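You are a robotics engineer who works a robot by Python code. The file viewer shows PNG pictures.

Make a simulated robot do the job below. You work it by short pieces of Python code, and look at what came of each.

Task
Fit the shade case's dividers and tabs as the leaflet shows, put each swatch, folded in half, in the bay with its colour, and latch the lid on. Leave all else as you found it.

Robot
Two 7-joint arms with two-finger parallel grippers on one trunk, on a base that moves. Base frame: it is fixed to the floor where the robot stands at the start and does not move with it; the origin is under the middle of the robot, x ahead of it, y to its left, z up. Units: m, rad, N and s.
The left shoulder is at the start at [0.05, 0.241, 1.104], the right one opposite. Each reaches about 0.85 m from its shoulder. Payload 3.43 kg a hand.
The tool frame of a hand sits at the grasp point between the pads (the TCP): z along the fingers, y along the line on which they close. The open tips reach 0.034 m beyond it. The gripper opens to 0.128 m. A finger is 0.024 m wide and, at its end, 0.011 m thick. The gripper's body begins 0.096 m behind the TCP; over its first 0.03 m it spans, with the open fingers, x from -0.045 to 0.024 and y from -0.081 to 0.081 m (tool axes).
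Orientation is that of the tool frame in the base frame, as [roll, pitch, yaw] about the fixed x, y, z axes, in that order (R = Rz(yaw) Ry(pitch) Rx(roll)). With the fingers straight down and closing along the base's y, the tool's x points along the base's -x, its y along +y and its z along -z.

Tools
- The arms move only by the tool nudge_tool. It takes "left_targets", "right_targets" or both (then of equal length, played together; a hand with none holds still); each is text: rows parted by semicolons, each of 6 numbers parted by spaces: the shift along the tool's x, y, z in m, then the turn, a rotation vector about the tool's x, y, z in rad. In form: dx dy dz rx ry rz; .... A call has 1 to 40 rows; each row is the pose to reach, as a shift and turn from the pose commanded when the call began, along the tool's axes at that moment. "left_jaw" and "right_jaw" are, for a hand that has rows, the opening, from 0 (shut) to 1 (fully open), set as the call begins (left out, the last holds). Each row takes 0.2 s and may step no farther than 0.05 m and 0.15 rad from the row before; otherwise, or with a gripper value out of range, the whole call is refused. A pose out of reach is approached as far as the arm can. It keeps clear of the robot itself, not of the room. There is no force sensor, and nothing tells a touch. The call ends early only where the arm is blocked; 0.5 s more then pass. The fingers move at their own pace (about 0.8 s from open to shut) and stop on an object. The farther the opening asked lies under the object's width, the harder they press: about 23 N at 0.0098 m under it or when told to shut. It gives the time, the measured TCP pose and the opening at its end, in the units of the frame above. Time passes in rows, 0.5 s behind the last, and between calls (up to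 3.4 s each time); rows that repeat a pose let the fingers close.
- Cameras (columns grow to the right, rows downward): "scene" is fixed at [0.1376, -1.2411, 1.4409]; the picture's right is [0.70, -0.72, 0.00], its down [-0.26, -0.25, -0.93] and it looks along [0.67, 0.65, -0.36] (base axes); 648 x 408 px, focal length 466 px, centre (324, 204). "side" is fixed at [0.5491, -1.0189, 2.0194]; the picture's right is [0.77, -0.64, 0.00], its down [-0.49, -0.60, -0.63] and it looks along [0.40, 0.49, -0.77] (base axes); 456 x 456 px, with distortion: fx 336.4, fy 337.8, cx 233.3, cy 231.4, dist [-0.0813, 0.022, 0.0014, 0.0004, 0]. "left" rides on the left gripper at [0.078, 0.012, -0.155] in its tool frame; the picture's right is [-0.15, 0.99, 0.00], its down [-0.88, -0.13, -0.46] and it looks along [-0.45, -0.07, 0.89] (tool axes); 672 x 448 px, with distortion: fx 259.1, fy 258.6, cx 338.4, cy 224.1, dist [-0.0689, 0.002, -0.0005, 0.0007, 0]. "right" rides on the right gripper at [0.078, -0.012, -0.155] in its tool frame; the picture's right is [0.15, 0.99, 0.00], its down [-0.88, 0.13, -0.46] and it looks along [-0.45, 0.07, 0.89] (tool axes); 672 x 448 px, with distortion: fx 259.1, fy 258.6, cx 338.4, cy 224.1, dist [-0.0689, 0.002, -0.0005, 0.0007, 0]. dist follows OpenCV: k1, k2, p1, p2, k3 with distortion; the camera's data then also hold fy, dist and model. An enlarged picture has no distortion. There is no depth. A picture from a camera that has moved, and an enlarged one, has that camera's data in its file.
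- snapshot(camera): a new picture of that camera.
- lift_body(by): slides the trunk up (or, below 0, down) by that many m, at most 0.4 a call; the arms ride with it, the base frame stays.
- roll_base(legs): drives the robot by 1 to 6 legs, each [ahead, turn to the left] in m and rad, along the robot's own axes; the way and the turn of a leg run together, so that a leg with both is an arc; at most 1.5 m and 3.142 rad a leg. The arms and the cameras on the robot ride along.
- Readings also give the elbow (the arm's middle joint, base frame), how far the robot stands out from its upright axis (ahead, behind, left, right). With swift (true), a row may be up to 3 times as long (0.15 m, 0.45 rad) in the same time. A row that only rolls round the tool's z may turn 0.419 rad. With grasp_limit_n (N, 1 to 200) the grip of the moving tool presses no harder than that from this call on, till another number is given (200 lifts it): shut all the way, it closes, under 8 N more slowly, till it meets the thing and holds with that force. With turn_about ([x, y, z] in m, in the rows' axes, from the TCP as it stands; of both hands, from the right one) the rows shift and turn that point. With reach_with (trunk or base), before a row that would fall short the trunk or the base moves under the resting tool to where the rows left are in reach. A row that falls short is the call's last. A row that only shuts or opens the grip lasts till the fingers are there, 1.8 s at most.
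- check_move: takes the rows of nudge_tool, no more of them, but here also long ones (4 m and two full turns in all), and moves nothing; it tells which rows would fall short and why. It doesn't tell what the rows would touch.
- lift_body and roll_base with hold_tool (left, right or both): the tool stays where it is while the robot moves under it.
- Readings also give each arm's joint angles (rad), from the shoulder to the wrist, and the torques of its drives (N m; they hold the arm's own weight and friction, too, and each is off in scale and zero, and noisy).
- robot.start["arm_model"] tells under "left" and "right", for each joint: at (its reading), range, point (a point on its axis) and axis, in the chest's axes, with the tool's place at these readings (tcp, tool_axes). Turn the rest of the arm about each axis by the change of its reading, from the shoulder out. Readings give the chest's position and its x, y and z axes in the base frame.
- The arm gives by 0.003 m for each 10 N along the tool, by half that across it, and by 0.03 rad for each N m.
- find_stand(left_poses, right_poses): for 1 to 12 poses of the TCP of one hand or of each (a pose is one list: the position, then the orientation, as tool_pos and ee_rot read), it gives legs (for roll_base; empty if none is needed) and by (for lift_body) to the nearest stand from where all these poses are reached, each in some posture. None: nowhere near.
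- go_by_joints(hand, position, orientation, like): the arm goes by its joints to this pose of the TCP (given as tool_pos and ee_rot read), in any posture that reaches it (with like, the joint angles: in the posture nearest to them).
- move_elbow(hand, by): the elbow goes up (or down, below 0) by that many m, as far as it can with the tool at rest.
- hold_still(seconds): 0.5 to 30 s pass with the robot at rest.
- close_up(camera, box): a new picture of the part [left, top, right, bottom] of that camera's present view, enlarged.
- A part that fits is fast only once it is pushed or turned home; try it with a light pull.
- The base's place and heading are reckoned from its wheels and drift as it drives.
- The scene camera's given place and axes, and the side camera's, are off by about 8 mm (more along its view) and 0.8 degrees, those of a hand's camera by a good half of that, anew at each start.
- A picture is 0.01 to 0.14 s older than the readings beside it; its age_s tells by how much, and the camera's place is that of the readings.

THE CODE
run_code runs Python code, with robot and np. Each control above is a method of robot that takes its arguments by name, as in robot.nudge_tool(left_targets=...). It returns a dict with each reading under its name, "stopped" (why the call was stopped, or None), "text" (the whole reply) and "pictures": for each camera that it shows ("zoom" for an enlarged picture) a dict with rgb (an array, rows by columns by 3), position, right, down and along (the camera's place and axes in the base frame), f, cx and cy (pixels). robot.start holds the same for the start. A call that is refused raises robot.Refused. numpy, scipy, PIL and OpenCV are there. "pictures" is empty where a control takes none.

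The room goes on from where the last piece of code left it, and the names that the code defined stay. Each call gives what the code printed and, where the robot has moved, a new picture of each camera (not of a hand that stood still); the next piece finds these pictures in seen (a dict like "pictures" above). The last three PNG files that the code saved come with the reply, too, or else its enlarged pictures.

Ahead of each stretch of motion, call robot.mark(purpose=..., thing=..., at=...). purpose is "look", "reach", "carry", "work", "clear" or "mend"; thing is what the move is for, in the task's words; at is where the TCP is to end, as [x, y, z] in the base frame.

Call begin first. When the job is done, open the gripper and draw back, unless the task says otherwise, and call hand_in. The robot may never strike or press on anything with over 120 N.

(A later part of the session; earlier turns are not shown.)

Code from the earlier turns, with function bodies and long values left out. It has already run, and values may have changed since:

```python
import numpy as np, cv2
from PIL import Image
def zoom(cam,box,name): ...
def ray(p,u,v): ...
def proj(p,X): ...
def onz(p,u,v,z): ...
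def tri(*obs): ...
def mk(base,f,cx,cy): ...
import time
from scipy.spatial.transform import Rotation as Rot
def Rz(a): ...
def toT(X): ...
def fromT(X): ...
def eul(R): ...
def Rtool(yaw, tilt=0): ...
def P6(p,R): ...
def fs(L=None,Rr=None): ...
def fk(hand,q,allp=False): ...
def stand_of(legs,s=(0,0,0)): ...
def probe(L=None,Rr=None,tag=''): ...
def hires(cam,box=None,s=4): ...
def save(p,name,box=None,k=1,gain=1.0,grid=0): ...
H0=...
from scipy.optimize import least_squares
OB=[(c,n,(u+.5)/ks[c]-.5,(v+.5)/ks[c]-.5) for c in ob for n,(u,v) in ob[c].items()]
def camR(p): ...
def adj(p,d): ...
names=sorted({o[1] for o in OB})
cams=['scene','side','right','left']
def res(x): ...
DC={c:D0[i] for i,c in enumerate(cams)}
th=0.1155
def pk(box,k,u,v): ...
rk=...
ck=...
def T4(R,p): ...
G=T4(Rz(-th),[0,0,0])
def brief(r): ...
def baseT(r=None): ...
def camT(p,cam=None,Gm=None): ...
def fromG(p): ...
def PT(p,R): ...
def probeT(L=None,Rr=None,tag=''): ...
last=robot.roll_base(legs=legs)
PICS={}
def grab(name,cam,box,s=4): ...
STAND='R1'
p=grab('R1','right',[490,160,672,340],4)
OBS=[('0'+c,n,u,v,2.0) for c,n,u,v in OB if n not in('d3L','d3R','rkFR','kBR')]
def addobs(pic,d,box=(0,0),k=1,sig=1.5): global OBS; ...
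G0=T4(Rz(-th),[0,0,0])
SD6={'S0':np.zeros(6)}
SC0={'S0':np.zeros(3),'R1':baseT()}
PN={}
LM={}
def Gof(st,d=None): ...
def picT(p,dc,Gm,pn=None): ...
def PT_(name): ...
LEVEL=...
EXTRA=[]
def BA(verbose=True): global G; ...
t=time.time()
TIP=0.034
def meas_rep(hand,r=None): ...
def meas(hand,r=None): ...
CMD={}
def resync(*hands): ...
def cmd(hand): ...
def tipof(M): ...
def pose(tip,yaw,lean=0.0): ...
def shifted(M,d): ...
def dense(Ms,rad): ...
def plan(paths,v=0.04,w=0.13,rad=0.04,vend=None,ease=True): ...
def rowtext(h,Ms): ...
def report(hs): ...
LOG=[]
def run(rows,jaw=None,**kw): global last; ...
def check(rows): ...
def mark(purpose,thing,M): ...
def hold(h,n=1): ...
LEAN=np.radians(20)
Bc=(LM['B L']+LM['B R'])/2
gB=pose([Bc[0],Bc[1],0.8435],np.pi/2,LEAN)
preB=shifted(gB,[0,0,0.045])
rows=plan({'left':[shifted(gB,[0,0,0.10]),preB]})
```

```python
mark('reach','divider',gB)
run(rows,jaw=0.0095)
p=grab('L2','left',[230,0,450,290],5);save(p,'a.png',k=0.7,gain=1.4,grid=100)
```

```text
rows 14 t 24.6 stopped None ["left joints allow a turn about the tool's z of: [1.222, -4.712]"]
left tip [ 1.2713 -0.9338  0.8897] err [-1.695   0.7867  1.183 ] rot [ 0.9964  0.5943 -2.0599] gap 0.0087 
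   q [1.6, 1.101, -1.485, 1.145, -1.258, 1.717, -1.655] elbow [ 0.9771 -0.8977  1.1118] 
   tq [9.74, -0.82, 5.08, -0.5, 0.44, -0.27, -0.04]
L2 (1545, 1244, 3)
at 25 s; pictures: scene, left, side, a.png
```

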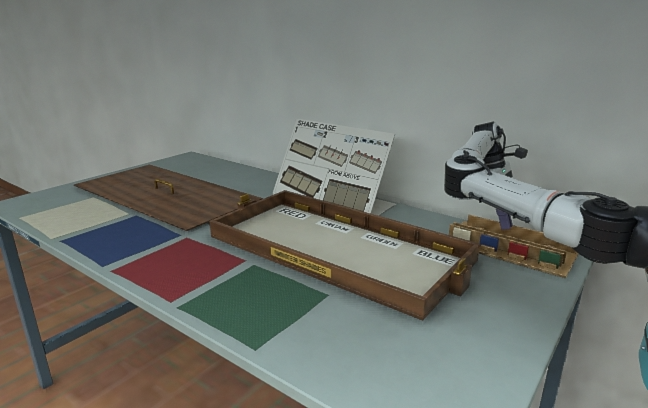

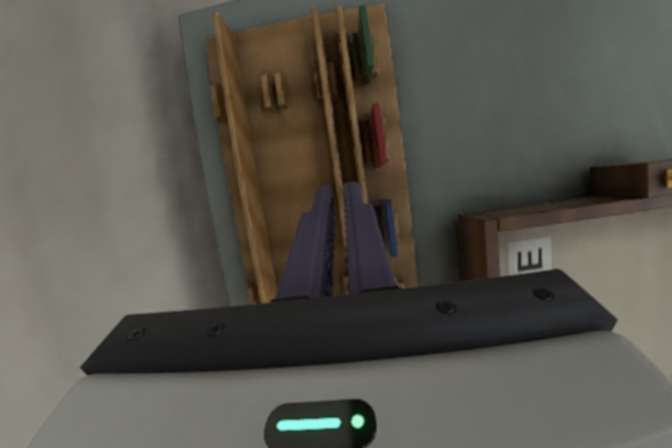

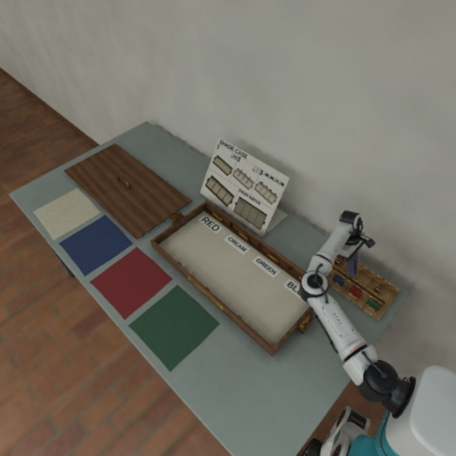

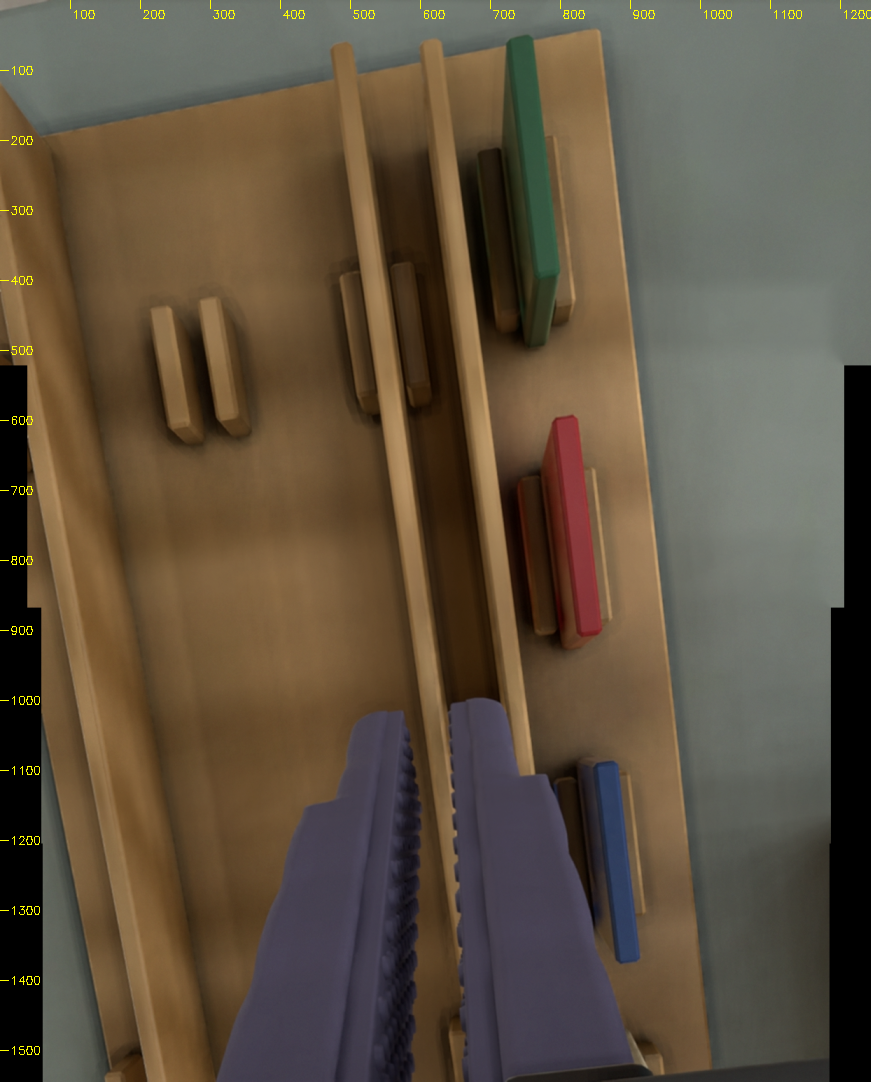

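```python
for c in('left','right'): PICS['0'+c]['state']=robot.start
def camTool(p):
    I=np.linalg.inv(meas_rep(p['cam'],p['state']));q={k:v for k,v in p.items() if k not in('rgb','state')}
    q['position']=I[:3,:3]@p['position']+I[:3,3]
    for k in('right','down','along'): q[k]=I[:3,:3]@p[k]
    return q
for n in['0left','L1','L2','0right']:
    q=camTool(PICS[n]);print(n,q['position'],q['right'],q['along'])
TOBS=[]
def addtool(pic,lst,box=(0,0),k=1,sig=2):
    g=PICS[pic]['state'][PICS[pic]['cam']+'_finger_gap'];q=camTool(PICS[pic])
    for sx,sy,u,v in lst: TOBS.append((q,np.array([sx*0.0115,sy*(g/2+0.0008),0.0335]),np.array(pk(box,k,u,v)),sig/k))
addtool('0left',[(1,-1,600,433),(-1,-1,611,472),(1,1,860,398),(-1,1,859,439)],k=0.5)
addtool('0right',[(1,-1,603,405),(-1,-1,604,446),(1,1,846,443),(-1,1,836,480)],k=0.5)
addtool('L2',[(1,-1,403,711),(1,1,451,703)],k=0.7,sig=2.5)
def tres():
    for q,X,uv,sg in TOBS: print(q['cam'],X,proj(adj(q,DC[q['cam']]),X)[0]-uv)
tres()
addobs('L2',{'B R':(342,44),'A R':(432,40),'green R':(520,37),'green L':(548,277),'red R':(566,417),'red L':(590,633),'blue R':(607,763),'blue L':(628,961),'rack FR':(599,30),'hold2 back R':(161,308),'hold2 back L':(179,428)},k=0.7,sig=2.5)
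import inspect
def BA(verbose=True):
    global G
    lm=sorted({o[1] for o in OBS});pics=sorted({o[0] for o in OBS});hp=[p for p in pics if PICS[p]['cam'] in('left','right')]
    sts=sorted({PICS[p]['stand'] for p in hp}-{'S0'})
    for s_ in sts: SD6.setdefault(s_,np.zeros(6))
    for n in lm:
        if n not in LM:
            oo=[(PT_(o[0]),o[2],o[3]) for o in OBS if o[1]==n]
            LM[n]=tri(*oo)[0] if len(oo)>1 else onz(*oo[0],0.85)
    iS=24;iP=iS+6*len(sts);iX=iP+6*len(hp);li={n:i for i,n in enumerate(lm)}
    x0=np.r_[np.concatenate([DC[c] for c in cams]),np.concatenate([SD6[s_] for s_ in sts]),np.concatenate([PN.get(p,np.zeros(6)) for p in hp]),np.concatenate([LM[n] for n in lm])]
    grp={p:[o for o in OBS if o[0]==p] for p in pics}
    arr={p:(np.array([li[o[1]] for o in g]),np.array([o[2:4] for o in g]),np.array([o[4] for o in g])) for p,g in grp.items()}
    lite={p:{k:v for k,v in PICS[p].items() if k not in('rgb','state')} for p in pics}
    cache={}
    def f(x):
        X=x[iX:].reshape(-1,3);r=[]
        for p in pics:
            P=lite[p];c=cams.index(P['cam']);st=P['stand']
            ds=x[iS+6*sts.index(st):][:6] if st in sts else np.zeros(6);pn=x[iP+6*hp.index(p):][:6] if p in hp else None
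            key=(p,x[6*c:6*c+6].tobytes(),ds.tobytes(),None if pn is None else pn.tobytes())
            if key not in cache: cache[key]=picT(P,x[6*c:6*c+6],Gof(st,ds) if st in sts else G0,pn)
            I,uv,sg=arr[p];r.append(((proj(cache[key],X[I])-uv)/sg[:,None]).ravel())
        key=x[12:24].tobytes()
        if key not in cache: cache[key]=np.concatenate([(proj(adj(q,x[6*cams.index(q['cam']):][:6]),Y)[0]-uv)/sg for q,Y,uv,sg in TOBS])
        r.append(cache[key])
        for i in range(4):
            k=1 if i<2 else 0.55
            r+= [x[6*i:6*i+3]/(k*np.array([0.005,0.005,0.008])),x[6*i+3:6*i+6]/(k*0.009)]
        r.append((x[iS:iP].reshape(-1,6)/[0.05,0.05,0.0005,0.0005,0.0005,0.05]).ravel())
        r.append((x[iP:iX].reshape(-1,6)/[0.0005,0.0005,0.0005,0.0015,0.0015,0.0015]).ravel())
        for g,sg in LEVEL:
            z=X[[li[n] for n in g if n in li],2]
            if len(z): r.append((z-z.mean())/sg)
        for e in EXTRA: r.append(np.atleast_1d(e(lambda n:X[li[n]])))
        r.append((X-x0[iX:].reshape(-1,3)).ravel()/0.5)
        return np.concatenate(r)
    s=least_squares(f,x0,loss='soft_l1',f_scale=2,x_scale=0.001,max_nfev=25);x=s.x
    for i,c in enumerate(cams): DC[c]=x[6*i:6*i+6].copy()
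    for i,s_ in enumerate(sts): SD6[s_]=x[iS+6*i:][:6].copy()
    for i,p in enumerate(hp): PN[p]=x[iP+6*i:][:6].copy()
    for n in lm: LM[n]=x[iX+3*li[n]:][:3].copy()
    if STAND in SD6: G=Gof(STAND)
    k=0;bad=[]
    for p in pics:
        for o in grp[p]:
            e=s.fun[k:k+2];k+=2
            if np.linalg.norm(e)>2.8: bad.append((p,o[1],np.round(e,1)))
    if verbose:
        print('rms',np.sqrt(np.mean(s.fun[:k]**2)),'bad',bad)
        for c in cams: print(c,DC[c])
        for s_ in sts: print(s_,SD6[s_])
        for p in [p for p in PICS if p in hp][-6:]: print('pn',p,1000*PN[p])
BA();tres()
def toolat(name):
    """tool pose in the table frame as the adjustment has it for that picture"""
    p=PICS[name];q=adj(camTool(p),DC[p['cam']]);w=PT_(name)
    return T4(camR(w),w['position'])@np.linalg.inv(T4(camR(q),q['position']))
for n in['A L','A R','B L','B R','C L','C R']: print(n,LM[n])
M=toolat('L2');print(tipof(M),M[:3,1],tipof(meas('left')),tipof(cmd('left')))
```

```text
0left [ 0.0768  0.0116 -0.1561] [-0.149   0.9888 -0.0003] [-0.4512 -0.0677  0.8898]
L1 [ 0.0773  0.0121 -0.1555] [-0.1472  0.9892 -0.0011] [-0.4521 -0.0664  0.8896]
L2 [ 0.0773  0.0111 -0.1544] [-0.1453  0.9894  0.0003] [-0.4516 -0.0666  0.8897]
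0right [ 0.0767 -0.011  -0.1577] [ 0.1433  0.9896 -0.0004] [-0.4472  0.0651  0.8921]
left [ 0.0115 -0.0649  0.0335] [-4.3047  1.5246]
left [-0.0115 -0.0649  0.0335] [-0.3708  3.878 ]
left [0.0115 0.0649 0.0335] [-2.2855 -3.0714]
left [-0.0115  0.0649  0.0335] [-0.7752  2.8737]
right [ 0.0115 -0.0648  0.0335] [3.148  7.2617]
right [-0.0115 -0.0648  0.0335] [0.5224 6.6198]
right [0.0115 0.0648 0.0335] [3.5438 0.2972]
right [-0.0115  0.0648  0.0335] [0.2956 1.2965]
left [ 0.0115 -0.0052  0.0335] [-0.5192  7.4902]
left [0.0115 0.0052 0.0335] [0.4528 9.276 ]
rms 0.3977991248312771 bad []
scene [-0.0019 -0.0017  0.0161 -0.0127  0.0087  0.0021]
side [ 0.0001 -0.002  -0.0115 -0.0002 -0.0028 -0.0034]
right [ 0.001  -0.0003 -0.0047  0.0037  0.0017 -0.0061]
left [-0.0008  0.0022  0.007  -0.0007 -0.0012 -0.0038]
R1 [-0.0132  0.0008 -0.     -0.      0.     -0.0138]
pn L1 [-0.4607 -0.428  -0.1864 -0.4595  0.7292  0.6103]
pn R1 [ 0.0427  0.1299  0.0258 -0.3199  0.0544 -0.5323]
pn 0left [ 0.1137  0.053  -0.0922  0.245  -0.507  -0.2877]
pn 0right [-0.1332 -0.0917  0.0764  0.2742  0.1541  0.753 ]
pn L2 [ 0.4038  0.2745  0.1338  0.1767 -0.3151  0.0353]
left [ 0.0115 -0.0649  0.0335] [-1.6187 -2.4587]
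left [-0.0115 -0.0649  0.0335] [ 1.9012 -0.1202]
left [0.0115 0.0649 0.0335] [-1.5253 -5.9365]
left [-0.0115  0.0649  0.0335] [-0.1516 -0.1019]
right [ 0.0115 -0.0648  0.0335] [1.9711 2.8715]
right [-0.0115 -0.0648  0.0335] [-0.7644  2.2279]
right [0.0115 0.0648 0.0335] [ 1.0038 -3.2031]
right [-0.0115  0.0648  0.0335] [-2.2213 -2.2735]
left [ 0.0115 -0.0052  0.0335] [2.5371 1.6047]
left [0.0115 0.0052 0.0335] [3.2507 3.5387]
A L [ 1.2505 -0.77    0.8647]
A R [ 1.2517 -1.0835  0.8648]
B L [ 1.271  -0.7732  0.8648]
B R [ 1.2715 -1.0861  0.8647]
C L [ 1.3551 -0.7864  0.8649]
C R [ 1.3566 -1.0994  0.8649]
[ 1.2707 -0.9272  0.8898] [-1.      0.0027  0.0003] [ 1.2703 -0.9275  0.8897] [ 1.272  -0.9283  0.8885]
at 25 s; pictures: none, as the robot has not moved
```

```python
def mount(cam):
    s_=1 if cam=='left' else -1
    r=np.array([-0.1465*s_,0.9892,0]);a=np.array([-0.4505,-0.0667*s_,0.8903]);a/=np.linalg.norm(a);r-=a*(a@r);r/=np.linalg.norm(r)
    return np.array([0.0775,0.0117*s_,-0.1553]),r,np.cross(a,r),a
def camTool(p):
    q={k:v for k,v in p.items() if k not in('rgb','state')}
    q['position'],q['right'],q['down'],q['along']=mount(p['cam']);return q
TOBS=[]
addtool('0left',[(1,-1,600,433),(-1,-1,611,472),(1,1,860,398),(-1,1,859,439)],k=0.5)
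addtool('0right',[(1,-1,603,405),(-1,-1,604,446),(1,1,846,443),(-1,1,836,480)],k=0.5)
addtool('L2',[(1,-1,403,711),(1,1,451,703)],k=0.7,sig=1.5)
BA();tres()
def overlay(name,segs,fn,box=None,k=1,gain=1.4,P=None,grid=0):
    P=P or PT_(name);im=np.clip(PICS[name]['rgb'].astype(np.float32)*gain,0,255).astype(np.uint8)
    l=t=0
    if box is not None:
        l,t,r,b=[int(x) for x in box];l=max(l,0);t=max(t,0);im=im[t:b,l:r]
    im=np.ascontiguousarray(cv2.resize(im,None,fx=k,fy=k,interpolation=cv2.INTER_CUBIC if k>1 else cv2.INTER_AREA))
    for pts_,col in segs:
        uv=(proj(P,np.array(pts_))-[l,t]+.5)*k-.5
        if len(uv)==1: cv2.drawMarker(im,tuple(int(round(x)) for x in uv[0]),col,cv2.MARKER_CROSS,9,1)
        else: cv2.polylines(im,[np.round(uv*16).astype(np.int32)],False,col,1,cv2.LINE_AA,4)
    if fn: Image.fromarray(im).save(fn)
    return im
def xf(M,P): return np.atleast_2d(P)@M[:3,:3].T+M[:3,3]
def fingers(M,gap):
    return [(xf(M,[[.012,s*gap/2,.034],[.012,s*(gap/2+.011),.034],[-.012,s*(gap/2+.011),.034],[-.012,s*gap/2,.034],[.012,s*gap/2,.034]]),(255,255,0)) for s in(1,-1)]
M=toolat('L2');print(tipof(M),M[:3,1],tipof(meas('left')),tipof(cmd('left')))
for n in['A L','A R','B L','B R','C L','C R']: print(n,LM[n])
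segs=[([LM[d+' L'],LM[d+' R']],(0,255,0)) for d in 'ABC']+fingers(M,0.0092)+fingers(shifted(M,[0,0,-0.025]),0.0092)
overlay('L2',segs,'a.png',box=[350,0,1000,1300],k=1)
```

```text
rms 0.3976549691458111 bad []
scene [-0.0021 -0.0028  0.0162 -0.0126  0.0087  0.0022]
side [-0.0002 -0.0025 -0.012   0.0001 -0.0028 -0.0034]
right [ 0.0013  0.0006 -0.0057  0.0038  0.0017 -0.0061]
left [-0.0011  0.0028  0.006  -0.0009 -0.0009 -0.0036]
R1 [-0.0134  0.001  -0.     -0.0001  0.     -0.0138]
pn L1 [-0.4383 -0.1334 -0.2248 -0.271   0.6743  0.5992]
pn R1 [ 0.0375  0.0922 -0.0213 -0.4842  0.0316 -0.4981]
pn 0left [ 0.1384  0.0807 -0.0814  0.1624 -0.5937 -0.2464]
pn 0right [-0.1608 -0.1275  0.0509  0.3397  0.2121  0.772 ]
pn L2 [ 0.3891  0.0406  0.2226 -0.0629 -0.2972  0.0693]
left [ 0.0115 -0.0649  0.0335] [-0.9783 -0.8048]
left [-0.0115 -0.0649  0.0335] [2.2147 1.3238]
left [0.0115 0.0649 0.0335] [-2.2098 -2.6751]
left [-0.0115  0.0649  0.0335] [-1.0186  2.7574]
right [ 0.0115 -0.0648  0.0335] [1.5983 2.4617]
right [-0.0115 -0.0648  0.0335] [-1.2917  2.0448]
right [0.0115 0.0648 0.0335] [ 2.4389 -1.9312]
right [-0.0115  0.0648  0.0335] [-1.2574 -0.9791]
left [ 0.0115 -0.0052  0.0335] [ 0.6508 -0.4598]
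left [0.0115 0.0052 0.0335] [0.6534 1.4685]
[ 1.2711 -0.9271  0.889 ] [-1.      0.0014  0.0002] [ 1.2701 -0.9272  0.8897] [ 1.2718 -0.928   0.8885]
A L [ 1.2505 -0.7696  0.8659]
A R [ 1.2517 -1.083   0.866 ]
B L [ 1.271  -0.7728  0.8659]
B R [ 1.2715 -1.0856  0.8659]
C L [ 1.3551 -0.786   0.866 ]
C R [ 1.3566 -1.0989  0.866 ]
at 25 s; pictures: a.png
```

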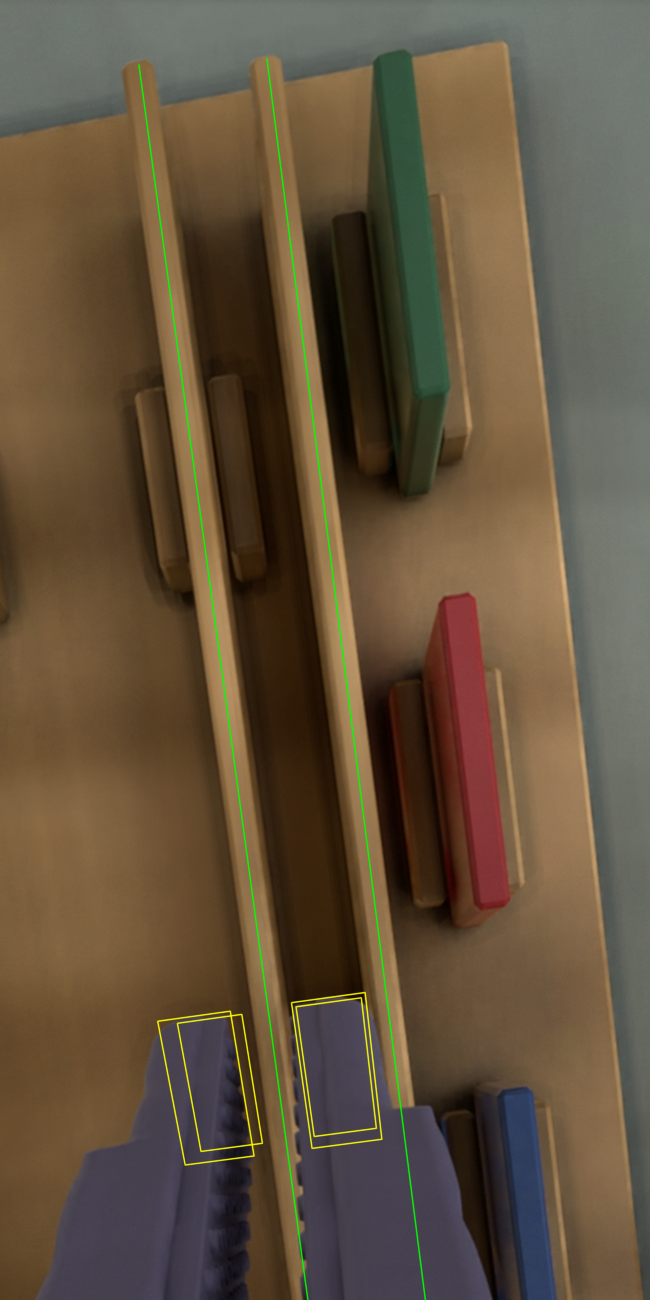

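```python
q=adj(camTool(PICS['L2']),DC['left'])
def onplane(P,u,v,n,d):
    o,r=ray(P,u,v);n=np.array(n,float);return o+r*(d-n@o)/(n@r)
for uv in[(350+430,1107),(350+388,1107),(350+86,1152),(350+132,1141),(350+370,1010)]: print(onplane(q,*uv,[1,0,0],0.012))
for n in ['rack FR','tBR','outer BR','GREEN BR','rib3 L top','rib3 R top','inner FR','inner BR']: print(n,LM[n])
def sync_to(name):
    h=PICS[name]['cam'];CMD[h]=np.linalg.inv(G)@toolat(name)
```

```text
[ 0.012   0.0202 -0.0116]
[ 0.012   0.0154 -0.0099]
[ 0.012  -0.0207 -0.0114]
[ 0.012  -0.0152 -0.01  ]
[0.012  0.0158 0.0256]
rack FR [ 1.2071 -1.1037  0.8276]
tBR [ 1.4161 -1.1417  0.8199]
outer BR [ 1.1567 -0.8923  0.8754]
GREEN BR [ 1.1121 -0.6888  0.8328]
rib3 L top [ 1.1398 -0.7085  0.8691]
rib3 R top [ 1.1401 -0.7182  0.8689]
inner FR [ 0.8291 -0.8832  0.8757]
inner BR [ 1.1452 -0.8815  0.8756]
at 25 s; pictures: none, as the robot has not moved
```

```python
sync_to('L2')
Bc=(LM['B L']+LM['B R'])/2
gB=pose([Bc[0],Bc[1]-0.002,Bc[2]-0.020],np.pi/2+0.0016,LEAN)
mark('reach','divider',gB)
ok=run(plan({'left':[gB]},v=0.015))
if ok:
    run(hold('left'),jaw=0.0)
    p=grab('L3','left',[270,0,400,200],5);save(p,'a.png',k=1,gain=1.4,grid=100)
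```

```text
rows 5 t 25.9 stopped None ["left joints allow a turn about the tool's z of: [1.222, -4.712]"]
left tip [ 1.271  -0.9302  0.8463] err [-0.1662  0.9038  0.3861] rot [2.0013 1.5148 1.3142] gap 0.0087 
   q [1.511, 1.108, -1.494, 1.171, -1.258, 1.618, -1.663] elbow [ 0.9725 -0.8908  1.097 ] 
   tq [10.28, 0.23, 5.2, -0.36, 0.39, -0.27, -0.03]
rows 1 t 26.7 stopped None ["left joints allow a turn about the tool's z of: [1.222, -4.712]"]
left tip [ 1.2709 -0.9302  0.8463] err [-0.2654  0.9167  0.3861] rot [2.0013 1.5148 1.3142] gap 0.004 
   q [1.511, 1.11, -1.494, 1.171, -1.258, 1.618, -1.663] elbow [ 0.9725 -0.8908  1.097 ] 
   tq [10.28, -0.35, 5.16, -1.02, 0.44, -0.15, -0.02]
L3 (1075, 765, 3)
at 27 s; pictures: scene, left, side, a.png
```

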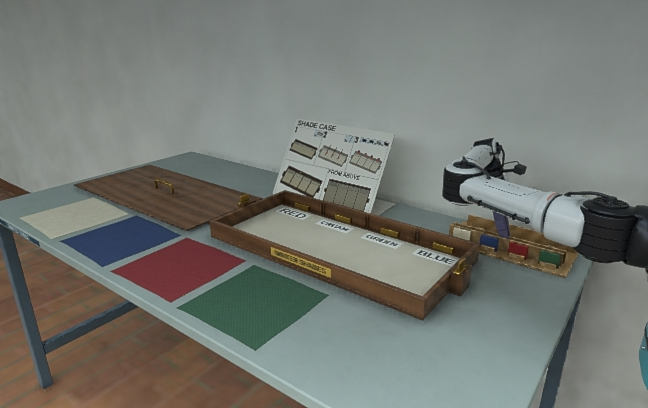

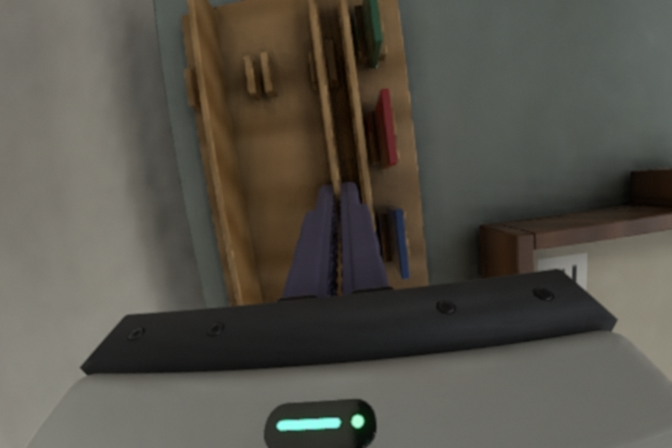

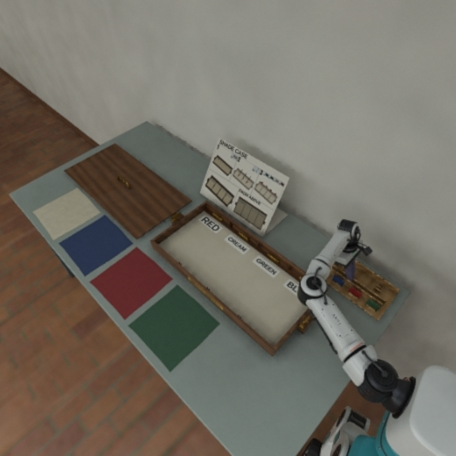

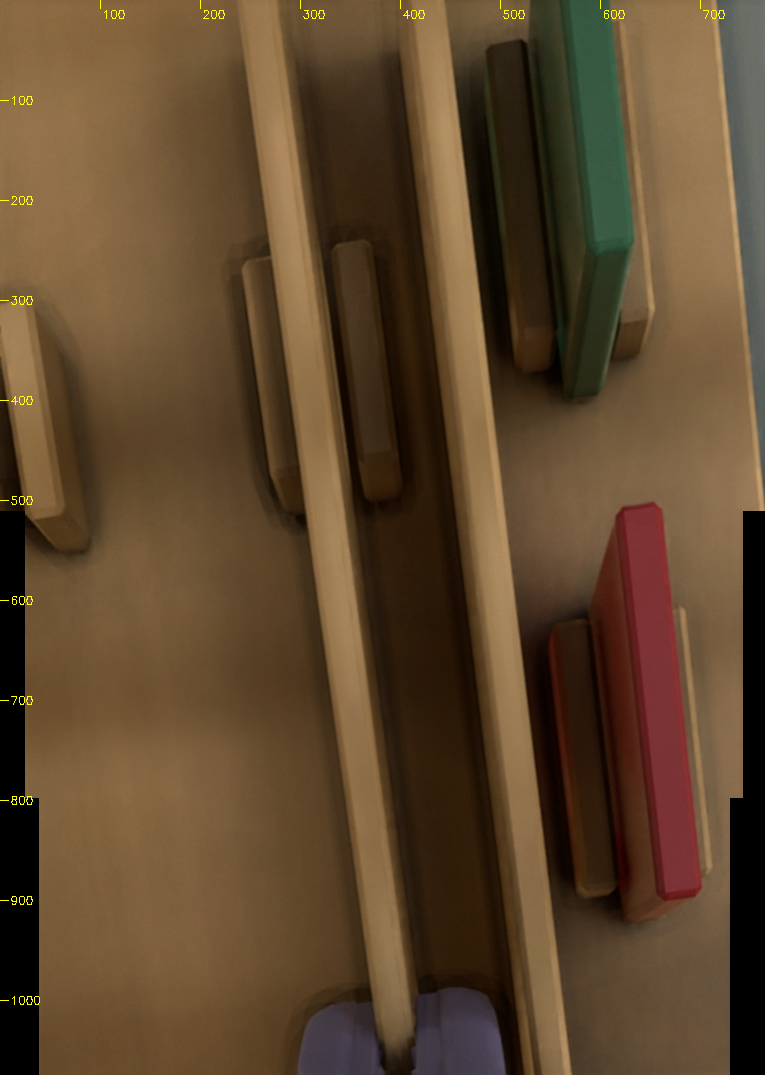

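```python
addobs('L3',{'green L':(608,245),'red R':(638,506),'red L':(680,893)},sig=3)
BA(False);sync_to('L3')
M=toolat('L3');I=np.linalg.inv(M)
eF,eN=xf(I,LM['B R'])[0],xf(I,LM['B L'])[0];print('ends in tool',eF,eN,np.linalg.norm(eF-eN))
# frame of the held divider: x to its far end, z up, origin at the middle of its top edge
def heldframe(eF,eN):
    eF=eF*[1,0,1];eN=eN*[1,0,1];x=(eF-eN)/np.linalg.norm(eF-eN);y=np.array([0,-1.,0]);return T4(np.stack([x,y,np.cross(x,y)],1),(eF+eN)/2)
HELD={'left':heldframe(eF,eN)}
def divpose(h,c,yaw=0,pitch=0): return T4(Rz(yaw)@Rot.from_euler('y',pitch).as_matrix(),c)@np.linalg.inv(HELD[h])
uc=(LM['inner FR'][0]+LM['inner BR'][0])/2;v3=(LM['rib3 L top'][1]+LM['rib3 R top'][1])/2;zr=LM['rib3 L top'][2];print(uc,v3,zr)
hov=divpose('left',[uc,v3-0.025,zr+0.075])
up=shifted(cmd('left'),[0,0,0.10])
rows=plan({'left':[shifted(cmd('left'),[0,0,0.03]),up,shifted(hov,[0,-0.03,0.025]),hov]},v=[0.015,0.03,0.04,0.03],rad=[0,0.04,0.03])
print([np.round(tipof(m),3) for m in rows['left']]);check(rows)
mark('carry','divider',divpose('left',[uc,v3,zr]))
run(rows)
p=grab('L4','left',[60,0,640,230],5);save(p,'a.png',k=0.5,gain=1.4,grid=100)
```

```text
ends in tool [0.1521 0.0007 0.0679] [-0.1425  0.0001 -0.0381] 0.31316417300150207
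0.9874502901659675 -0.7141445800088683 0.8687112944513693
[array([ 1.272, -0.932,  0.851]), array([ 1.272, -0.932,  0.862]), array([ 1.272, -0.932,  0.877]), array([ 1.272, -0.932,  0.907]), array([ 1.266, -0.929,  0.935]), array([ 1.243, -0.916,  0.946]), array([ 1.22 , -0.903,  0.947]), array([ 1.197, -0.89 ,  0.947]), array([ 1.174, -0.877,  0.947]), array([ 1.151, -0.864,  0.947]), array([ 1.128, -0.85 ,  0.948]), array([ 1.105, -0.836,  0.948]), array([ 1.081, -0.823,  0.948]), array([ 1.058, -0.809,  0.948]), array([ 1.034, -0.795,  0.949]), array([ 1.01 , -0.781,  0.949]), array([ 0.99 , -0.759,  0.94 ]), array([ 0.989, -0.745,  0.929]), array([ 0.989, -0.739,  0.924])]
19 rows: every row is in reach
rows 19 t 31.0 stopped None ["left joints allow a turn about the tool's z of: [2.269, -3.665]"]
left tip [ 0.9903 -0.7392  0.9221] err [ 0.9053  0.2318 -2.0758] rot [-6.2641 -0.6161 -4.5838] gap 0.004 
   q [1.74, 2.087, -1.401, 1.604, -1.429, 1.618, -0.637] elbow [ 0.6873 -0.9321  1.0814] 
   tq [-2.74, -2.94, 6.13, -0.24, 0.18, -0.61, 0.04]
L4 (1467, 3630, 3)
at 31 s; pictures: scene, left, side, a.png
```

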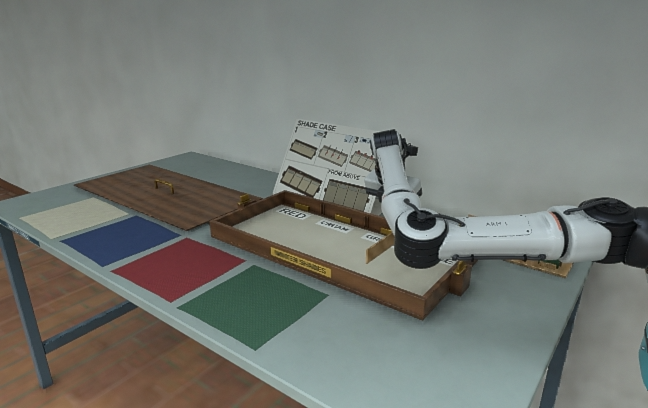

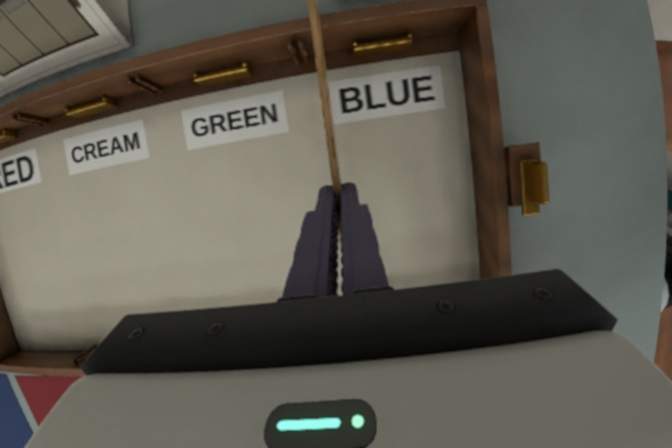

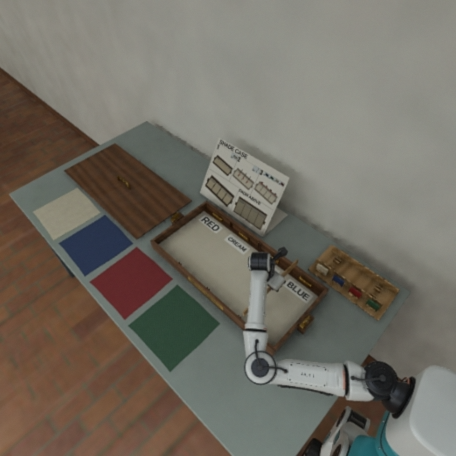

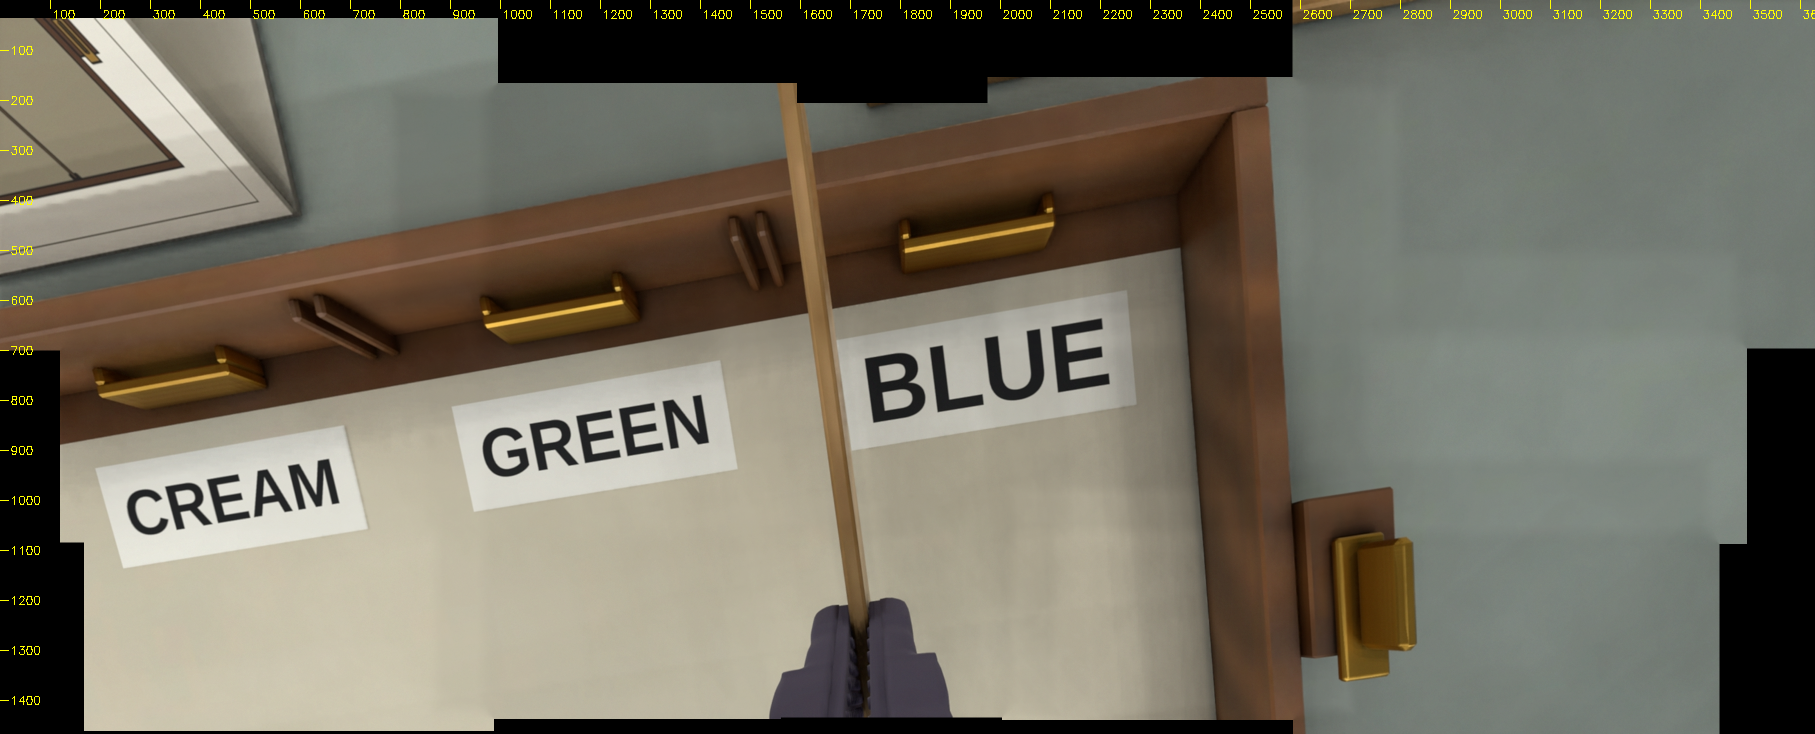

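```python
from scipy.ndimage import map_coordinates,gaussian_filter1d
def chan(p,wts): return p['rgb'].astype(np.float32)@np.array(wts,np.float32)
def edgeline(img,a,b,half=10,sign=0,n=7,trim=0.1):
    """sub-pixel line near the segment a-b; sign: of the gradient toward the segment's left normal"""
    a=np.array(a,float);b=np.array(b,float);d=b-a;L=np.linalg.norm(d);d/=L;nrm=np.array([-d[1],d[0]]);T=np.arange(-half,half+.01,0.25);out=[]
    for i in range(n):
        ss=np.linspace(trim+(1-2*trim)*i/n,trim+(1-2*trim)*(i+1)/n,12)*L
        P=a+ss[:,None,None]*d+T[None,:,None]*nrm
        if P[...,0].min()<1 or P[...,1].min()<1 or P[...,0].max()>img.shape[1]-2 or P[...,1].max()>img.shape[0]-2: continue
        V=map_coordinates(img,[P[...,1],P[...,0]],order=1)
        if V.min()==0: continue
        g=gaussian_filter1d(V.mean(0),5,order=1);g=g*sign if sign else abs(g);j=int(np.argmax(g))
        if 0<j<len(T)-1: out.append((ss.mean(),T[j]+0.25*0.5*(g[j-1]-g[j+1])/(g[j-1]-2*g[j]+g[j+1]),g[j]))
    if len(out)<3: return None
    o=np.array(out);keep=np.ones(len(o),bool)
    for _ in range(3):
        c=np.polyfit(o[keep,0],o[keep,1],1);e=abs(np.polyval(c,o[:,0])-o[:,1])
        if e[keep].max()<0.7 or keep.sum()<=3: break
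        keep[np.argmax(e*keep)]=False
    return a+nrm*c[1],a+d*L+nrm*np.polyval(c,L),float(e[keep].max())
def isect(l1,l2):
    h=lambda p:np.r_[p,1];x=np.cross(np.cross(h(l1[0]),h(l1[1])),np.cross(h(l2[0]),h(l2[1])));return x[:2]/x[2]
BAYS=['RED','CREAM','GREEN','BLUE']
ren={'BLUE lab BL':'BLUE BL','BLUE lab FL':'BLUE FL'}
OBS=[(o[0],ren.get(o[1],o[1]))+o[2:] for o in OBS]
for a_,b_ in ren.items(): LM[b_]=LM.pop(a_)
for i,b in enumerate(BAYS):
    for c in['BL','BR','FR','FL']: LM[b+' '+c]=LM['GREEN '+c]+[0,(2-i)*0.170,0] if b!='GREEN' else LM[b+' '+c]
LABS=[b+' '+c for b in BAYS for c in['BL','BR','FR','FL']];LEVEL[-1]=(LABS,0.0001)
def findlabels(name,bays=BAYS,half=12,skip=(),sig=0.8,P=None,add=True):
    global OBS
    P=P or PT_(name);img=chan(PICS[name],[-0.5,0,1.0])+1e-3*(PICS[name]['rgb'].sum(2)>0);found={}
    for b in bays:
        cs=['BL','BR','FR','FL'];uv=proj(P,np.array([LM[b+' '+c] for c in cs]));ctr=uv.mean(0)
        for it in range(2):
            ls=[]
            for i in range(4):
                a_,b_=uv[i],uv[(i+1)%4];d=b_-a_;sg=np.sign(np.array([-d[1],d[0]])@(ctr-a_))
                ls.append(edgeline(img,a_,b_,half if it==0 else 4,sg))
            ok_=[ls[i-1] is not None and ls[i] is not None and max(ls[i-1][2],ls[i][2])<1.2 for i in range(4)]
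            uv=np.array([isect(ls[i-1],ls[i]) if ok_[i] else uv[i] for i in range(4)])
        for i,c in enumerate(cs):
            if ok_[i] and b+' '+c not in skip: found[b+' '+c]=tuple(uv[i])
    if add: addobs(name,found,sig=sig)
    print(name,{k:np.round(np.array(v)-proj(P,LM[k])[0],1).tolist() for k,v in found.items()})
    return found
p=grab('L4','left',[0,0,560,390],5)
P=PT_('L4')
segs=[([LM[n]],(255,0,0)) for n in LM if ' ' in n or n[0]=='k']
overlay('L4',segs,'a.png',k=0.45);print(p['f'],p['cx'],p['cy'])
```

```text
L4 (2681, 3685, 3)
1295.5 2390.496359583952 1581.0494799405649
at 31 s; pictures: a.png
```

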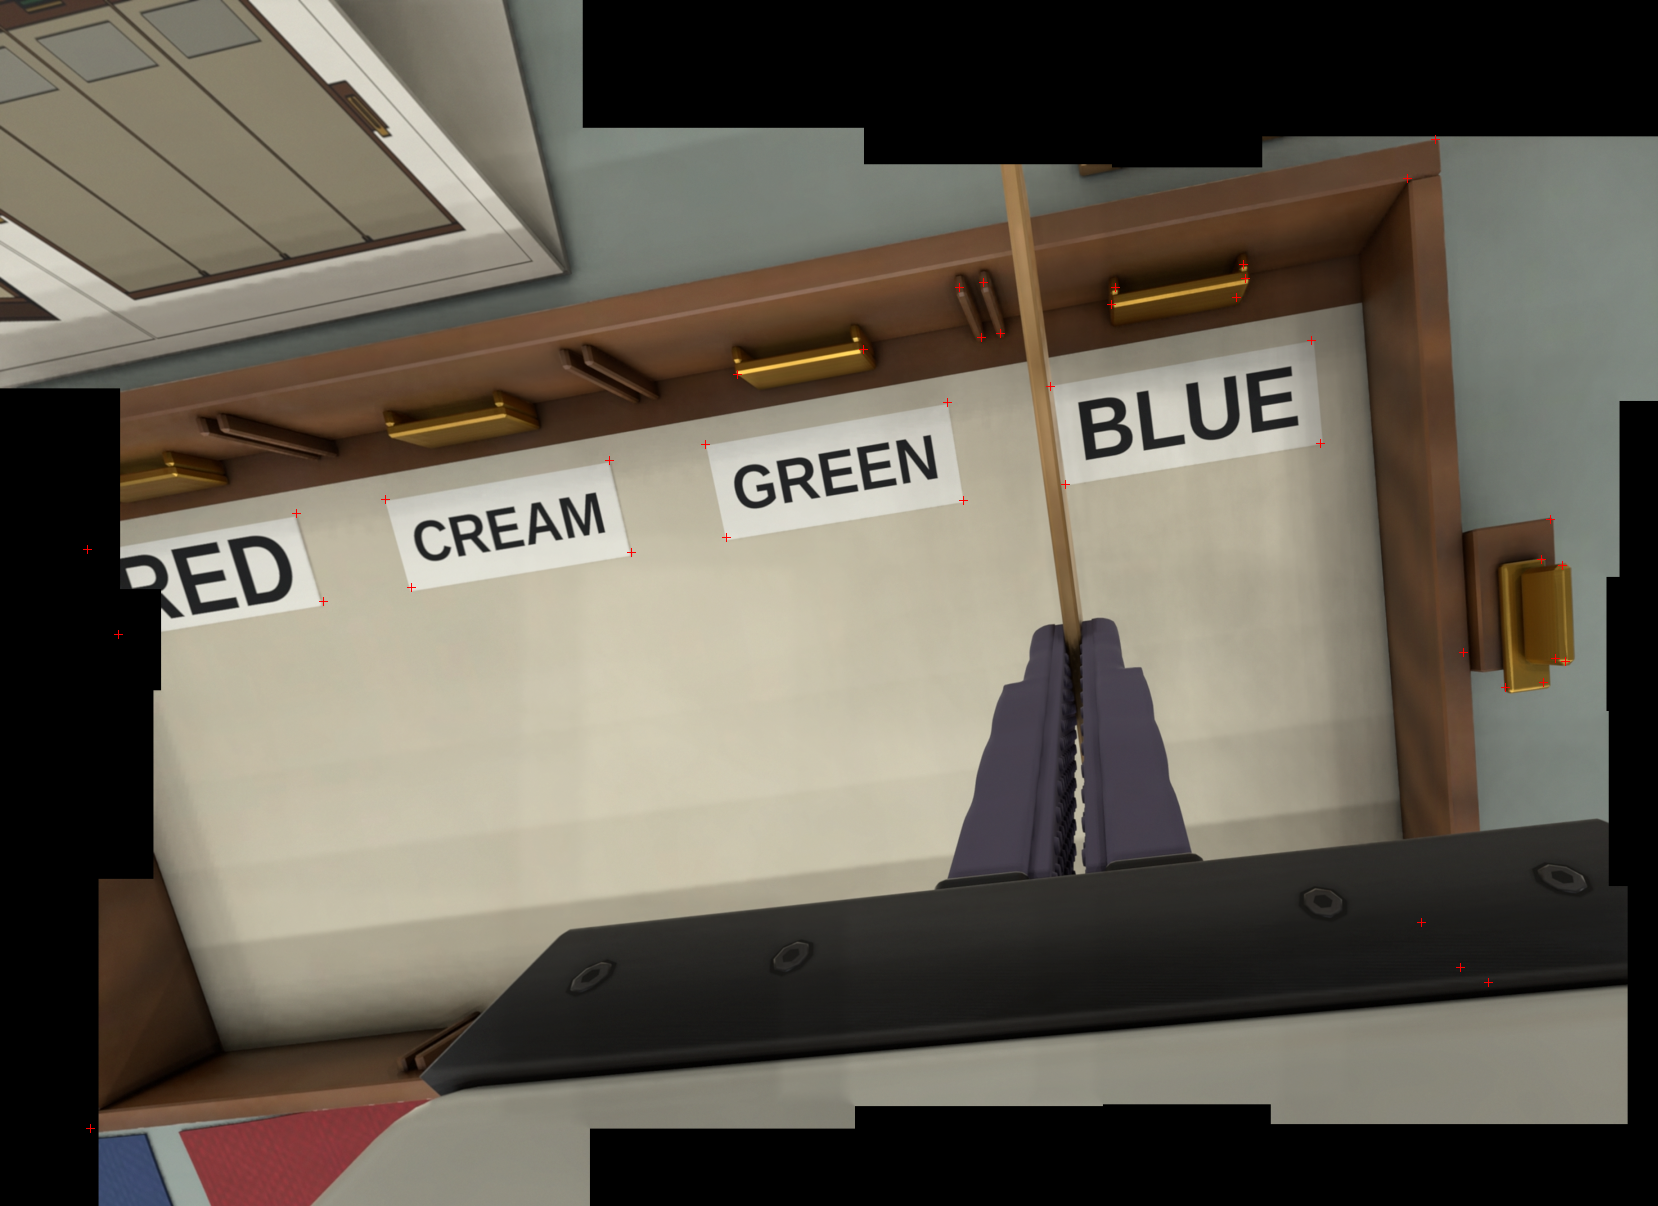

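```python
findlabels('L4',skip=('BLUE BL','BLUE FL','RED BL','RED FL'));findlabels('L1',['BLUE','GREEN'],skip=('BLUE BR','BLUE FR','GREEN FL'));findlabels('0scene',half=6,skip=('BLUE BR','BLUE FR'),sig=1.2);findlabels('0side',half=5,sig=1.0)
def labelgrid(g):
    P=np.array([g(n)[:2] for n in LABS]);i=np.repeat(np.arange(4),4);sv=np.tile([1,-1,-1,1],4);su=np.tile([1,1,-1,-1],4)
    ev=(P[:4].mean(0)-P[12:].mean(0));ev/=np.linalg.norm(ev);eu=np.array([ev[1],-ev[0]])
    A=np.c_[np.ones(16),i-1.5,sv];B=np.c_[np.ones(16),su]
    a=np.linalg.lstsq(A,P@ev,rcond=None)[0];b=np.linalg.lstsq(B,P@eu,rcond=None)[0]
    return np.r_[A@a-P@ev,B@b-P@eu],(eu,ev,a,b)
EXTRA[:]=[lambda g:labelgrid(g)[0]/0.0001]
BA();print(labelgrid(lambda n:LM[n])[1])
save(PICS['L4'],'a.png',box=[2050,500,2350,800],k=3,gain=2,grid=50)
save(PICS['L4'],'b.png',box=[2400,280,3250,760],k=1.6,gain=1.8,grid=50)
save(PICS['L4'],'c.png',box=[190,2150,1150,2560],k=1.4,gain=2,grid=50)
```

```text
L4 {'RED BR': [-2.1, 8.6], 'RED FR': [-1.7, 10.5], 'CREAM BL': [-0.3, 4.7], 'CREAM BR': [-0.8, 5.1], 'CREAM FR': [-0.9, 6.7], 'CREAM FL': [-1.7, 7.8], 'GREEN BL': [1.5, 1.7], 'GREEN BR': [1.7, 2.4], 'GREEN FR': [1.6, 4.3], 'GREEN FL': [0.2, 5.0], 'BLUE BR': [4.4, -0.4], 'BLUE FR': [4.3, 0.9]}
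L1 {'BLUE BL': [-4.9, 3.4], 'BLUE FL': [-2.5, 0.6], 'GREEN BL': [-1.4, 0.7], 'GREEN BR': [-1.4, 0.4], 'GREEN FR': [-0.9, -1.3]}
0scene {'RED BL': [-1.5, -0.1], 'RED BR': [-1.9, -0.2], 'RED FR': [-2.0, 0.1], 'RED FL': [-2.7, 0.0], 'CREAM BL': [-0.6, -0.2], 'CREAM BR': [-1.0, -0.2], 'CREAM FR': [-1.3, 0.1], 'CREAM FL': [-1.9, -0.0], 'GREEN BL': [0.3, -0.3], 'GREEN BR': [-0.2, -0.3], 'GREEN FR': [-0.4, -0.0], 'GREEN FL': [-0.9, -0.1], 'BLUE BL': [1.2, -0.4], 'BLUE FL': [-0.0, -0.2]}
0side {'RED BL': [-1.4, 0.2], 'RED BR': [-1.6, 0.2], 'RED FR': [-1.8, 0.4], 'RED FL': [-2.2, 0.4], 'CREAM BL': [-0.7, 0.0], 'CREAM BR': [-1.0, 0.1], 'CREAM FR': [-1.2, 0.4], 'CREAM FL': [-1.6, 0.3], 'GREEN BL': [0.0, -0.0], 'GREEN BR': [-0.3, -0.0], 'GREEN FR': [-0.6, 0.2], 'GREEN FL': [-1.0, 0.2], 'BLUE BL': [0.6, -0.2], 'BLUE BR': [0.4, -0.3], 'BLUE FR': [0.0, -0.1], 'BLUE FL': [-0.3, 0.1]}
rms 0.3821891842723782 bad []
scene [-0.0013 -0.0027  0.0153 -0.0128  0.0086  0.0022]
side [ 0.0008 -0.0018 -0.0128  0.0005 -0.0029 -0.0031]
right [ 0.0013  0.0005 -0.0055  0.0037  0.0017 -0.006 ]
left [-0.001   0.0029  0.0063 -0.0004 -0.0008 -0.0038]
R1 [-0.0135  0.0004 -0.     -0.0001  0.     -0.0151]
pn R1 [ 0.0818  0.0694 -0.0438 -0.528  -0.0568 -0.5766]
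pn 0left [ 0.1635  0.1205 -0.0735  0.0338 -0.7735 -0.3329]
pn 0right [-0.1924 -0.1487  0.055   0.3819  0.2742  0.8448]
pn L2 [ 0.6318  0.2374  0.1953  0.0429 -0.373   0.1791]
pn L3 [-0.5335 -0.2755  0.0864 -0.0603  0.0672 -0.3163]
pn L4 [ 0.1229  0.0216 -0.2215 -0.0992  0.0418  0.1538]
(array([1.   , 0.003]), array([-0.003,  1.   ]), array([-0.5473, -0.1705,  0.0602]), array([1.0882, 0.0226]))
at 31 s; pictures: a.png, b.png, c.png
```

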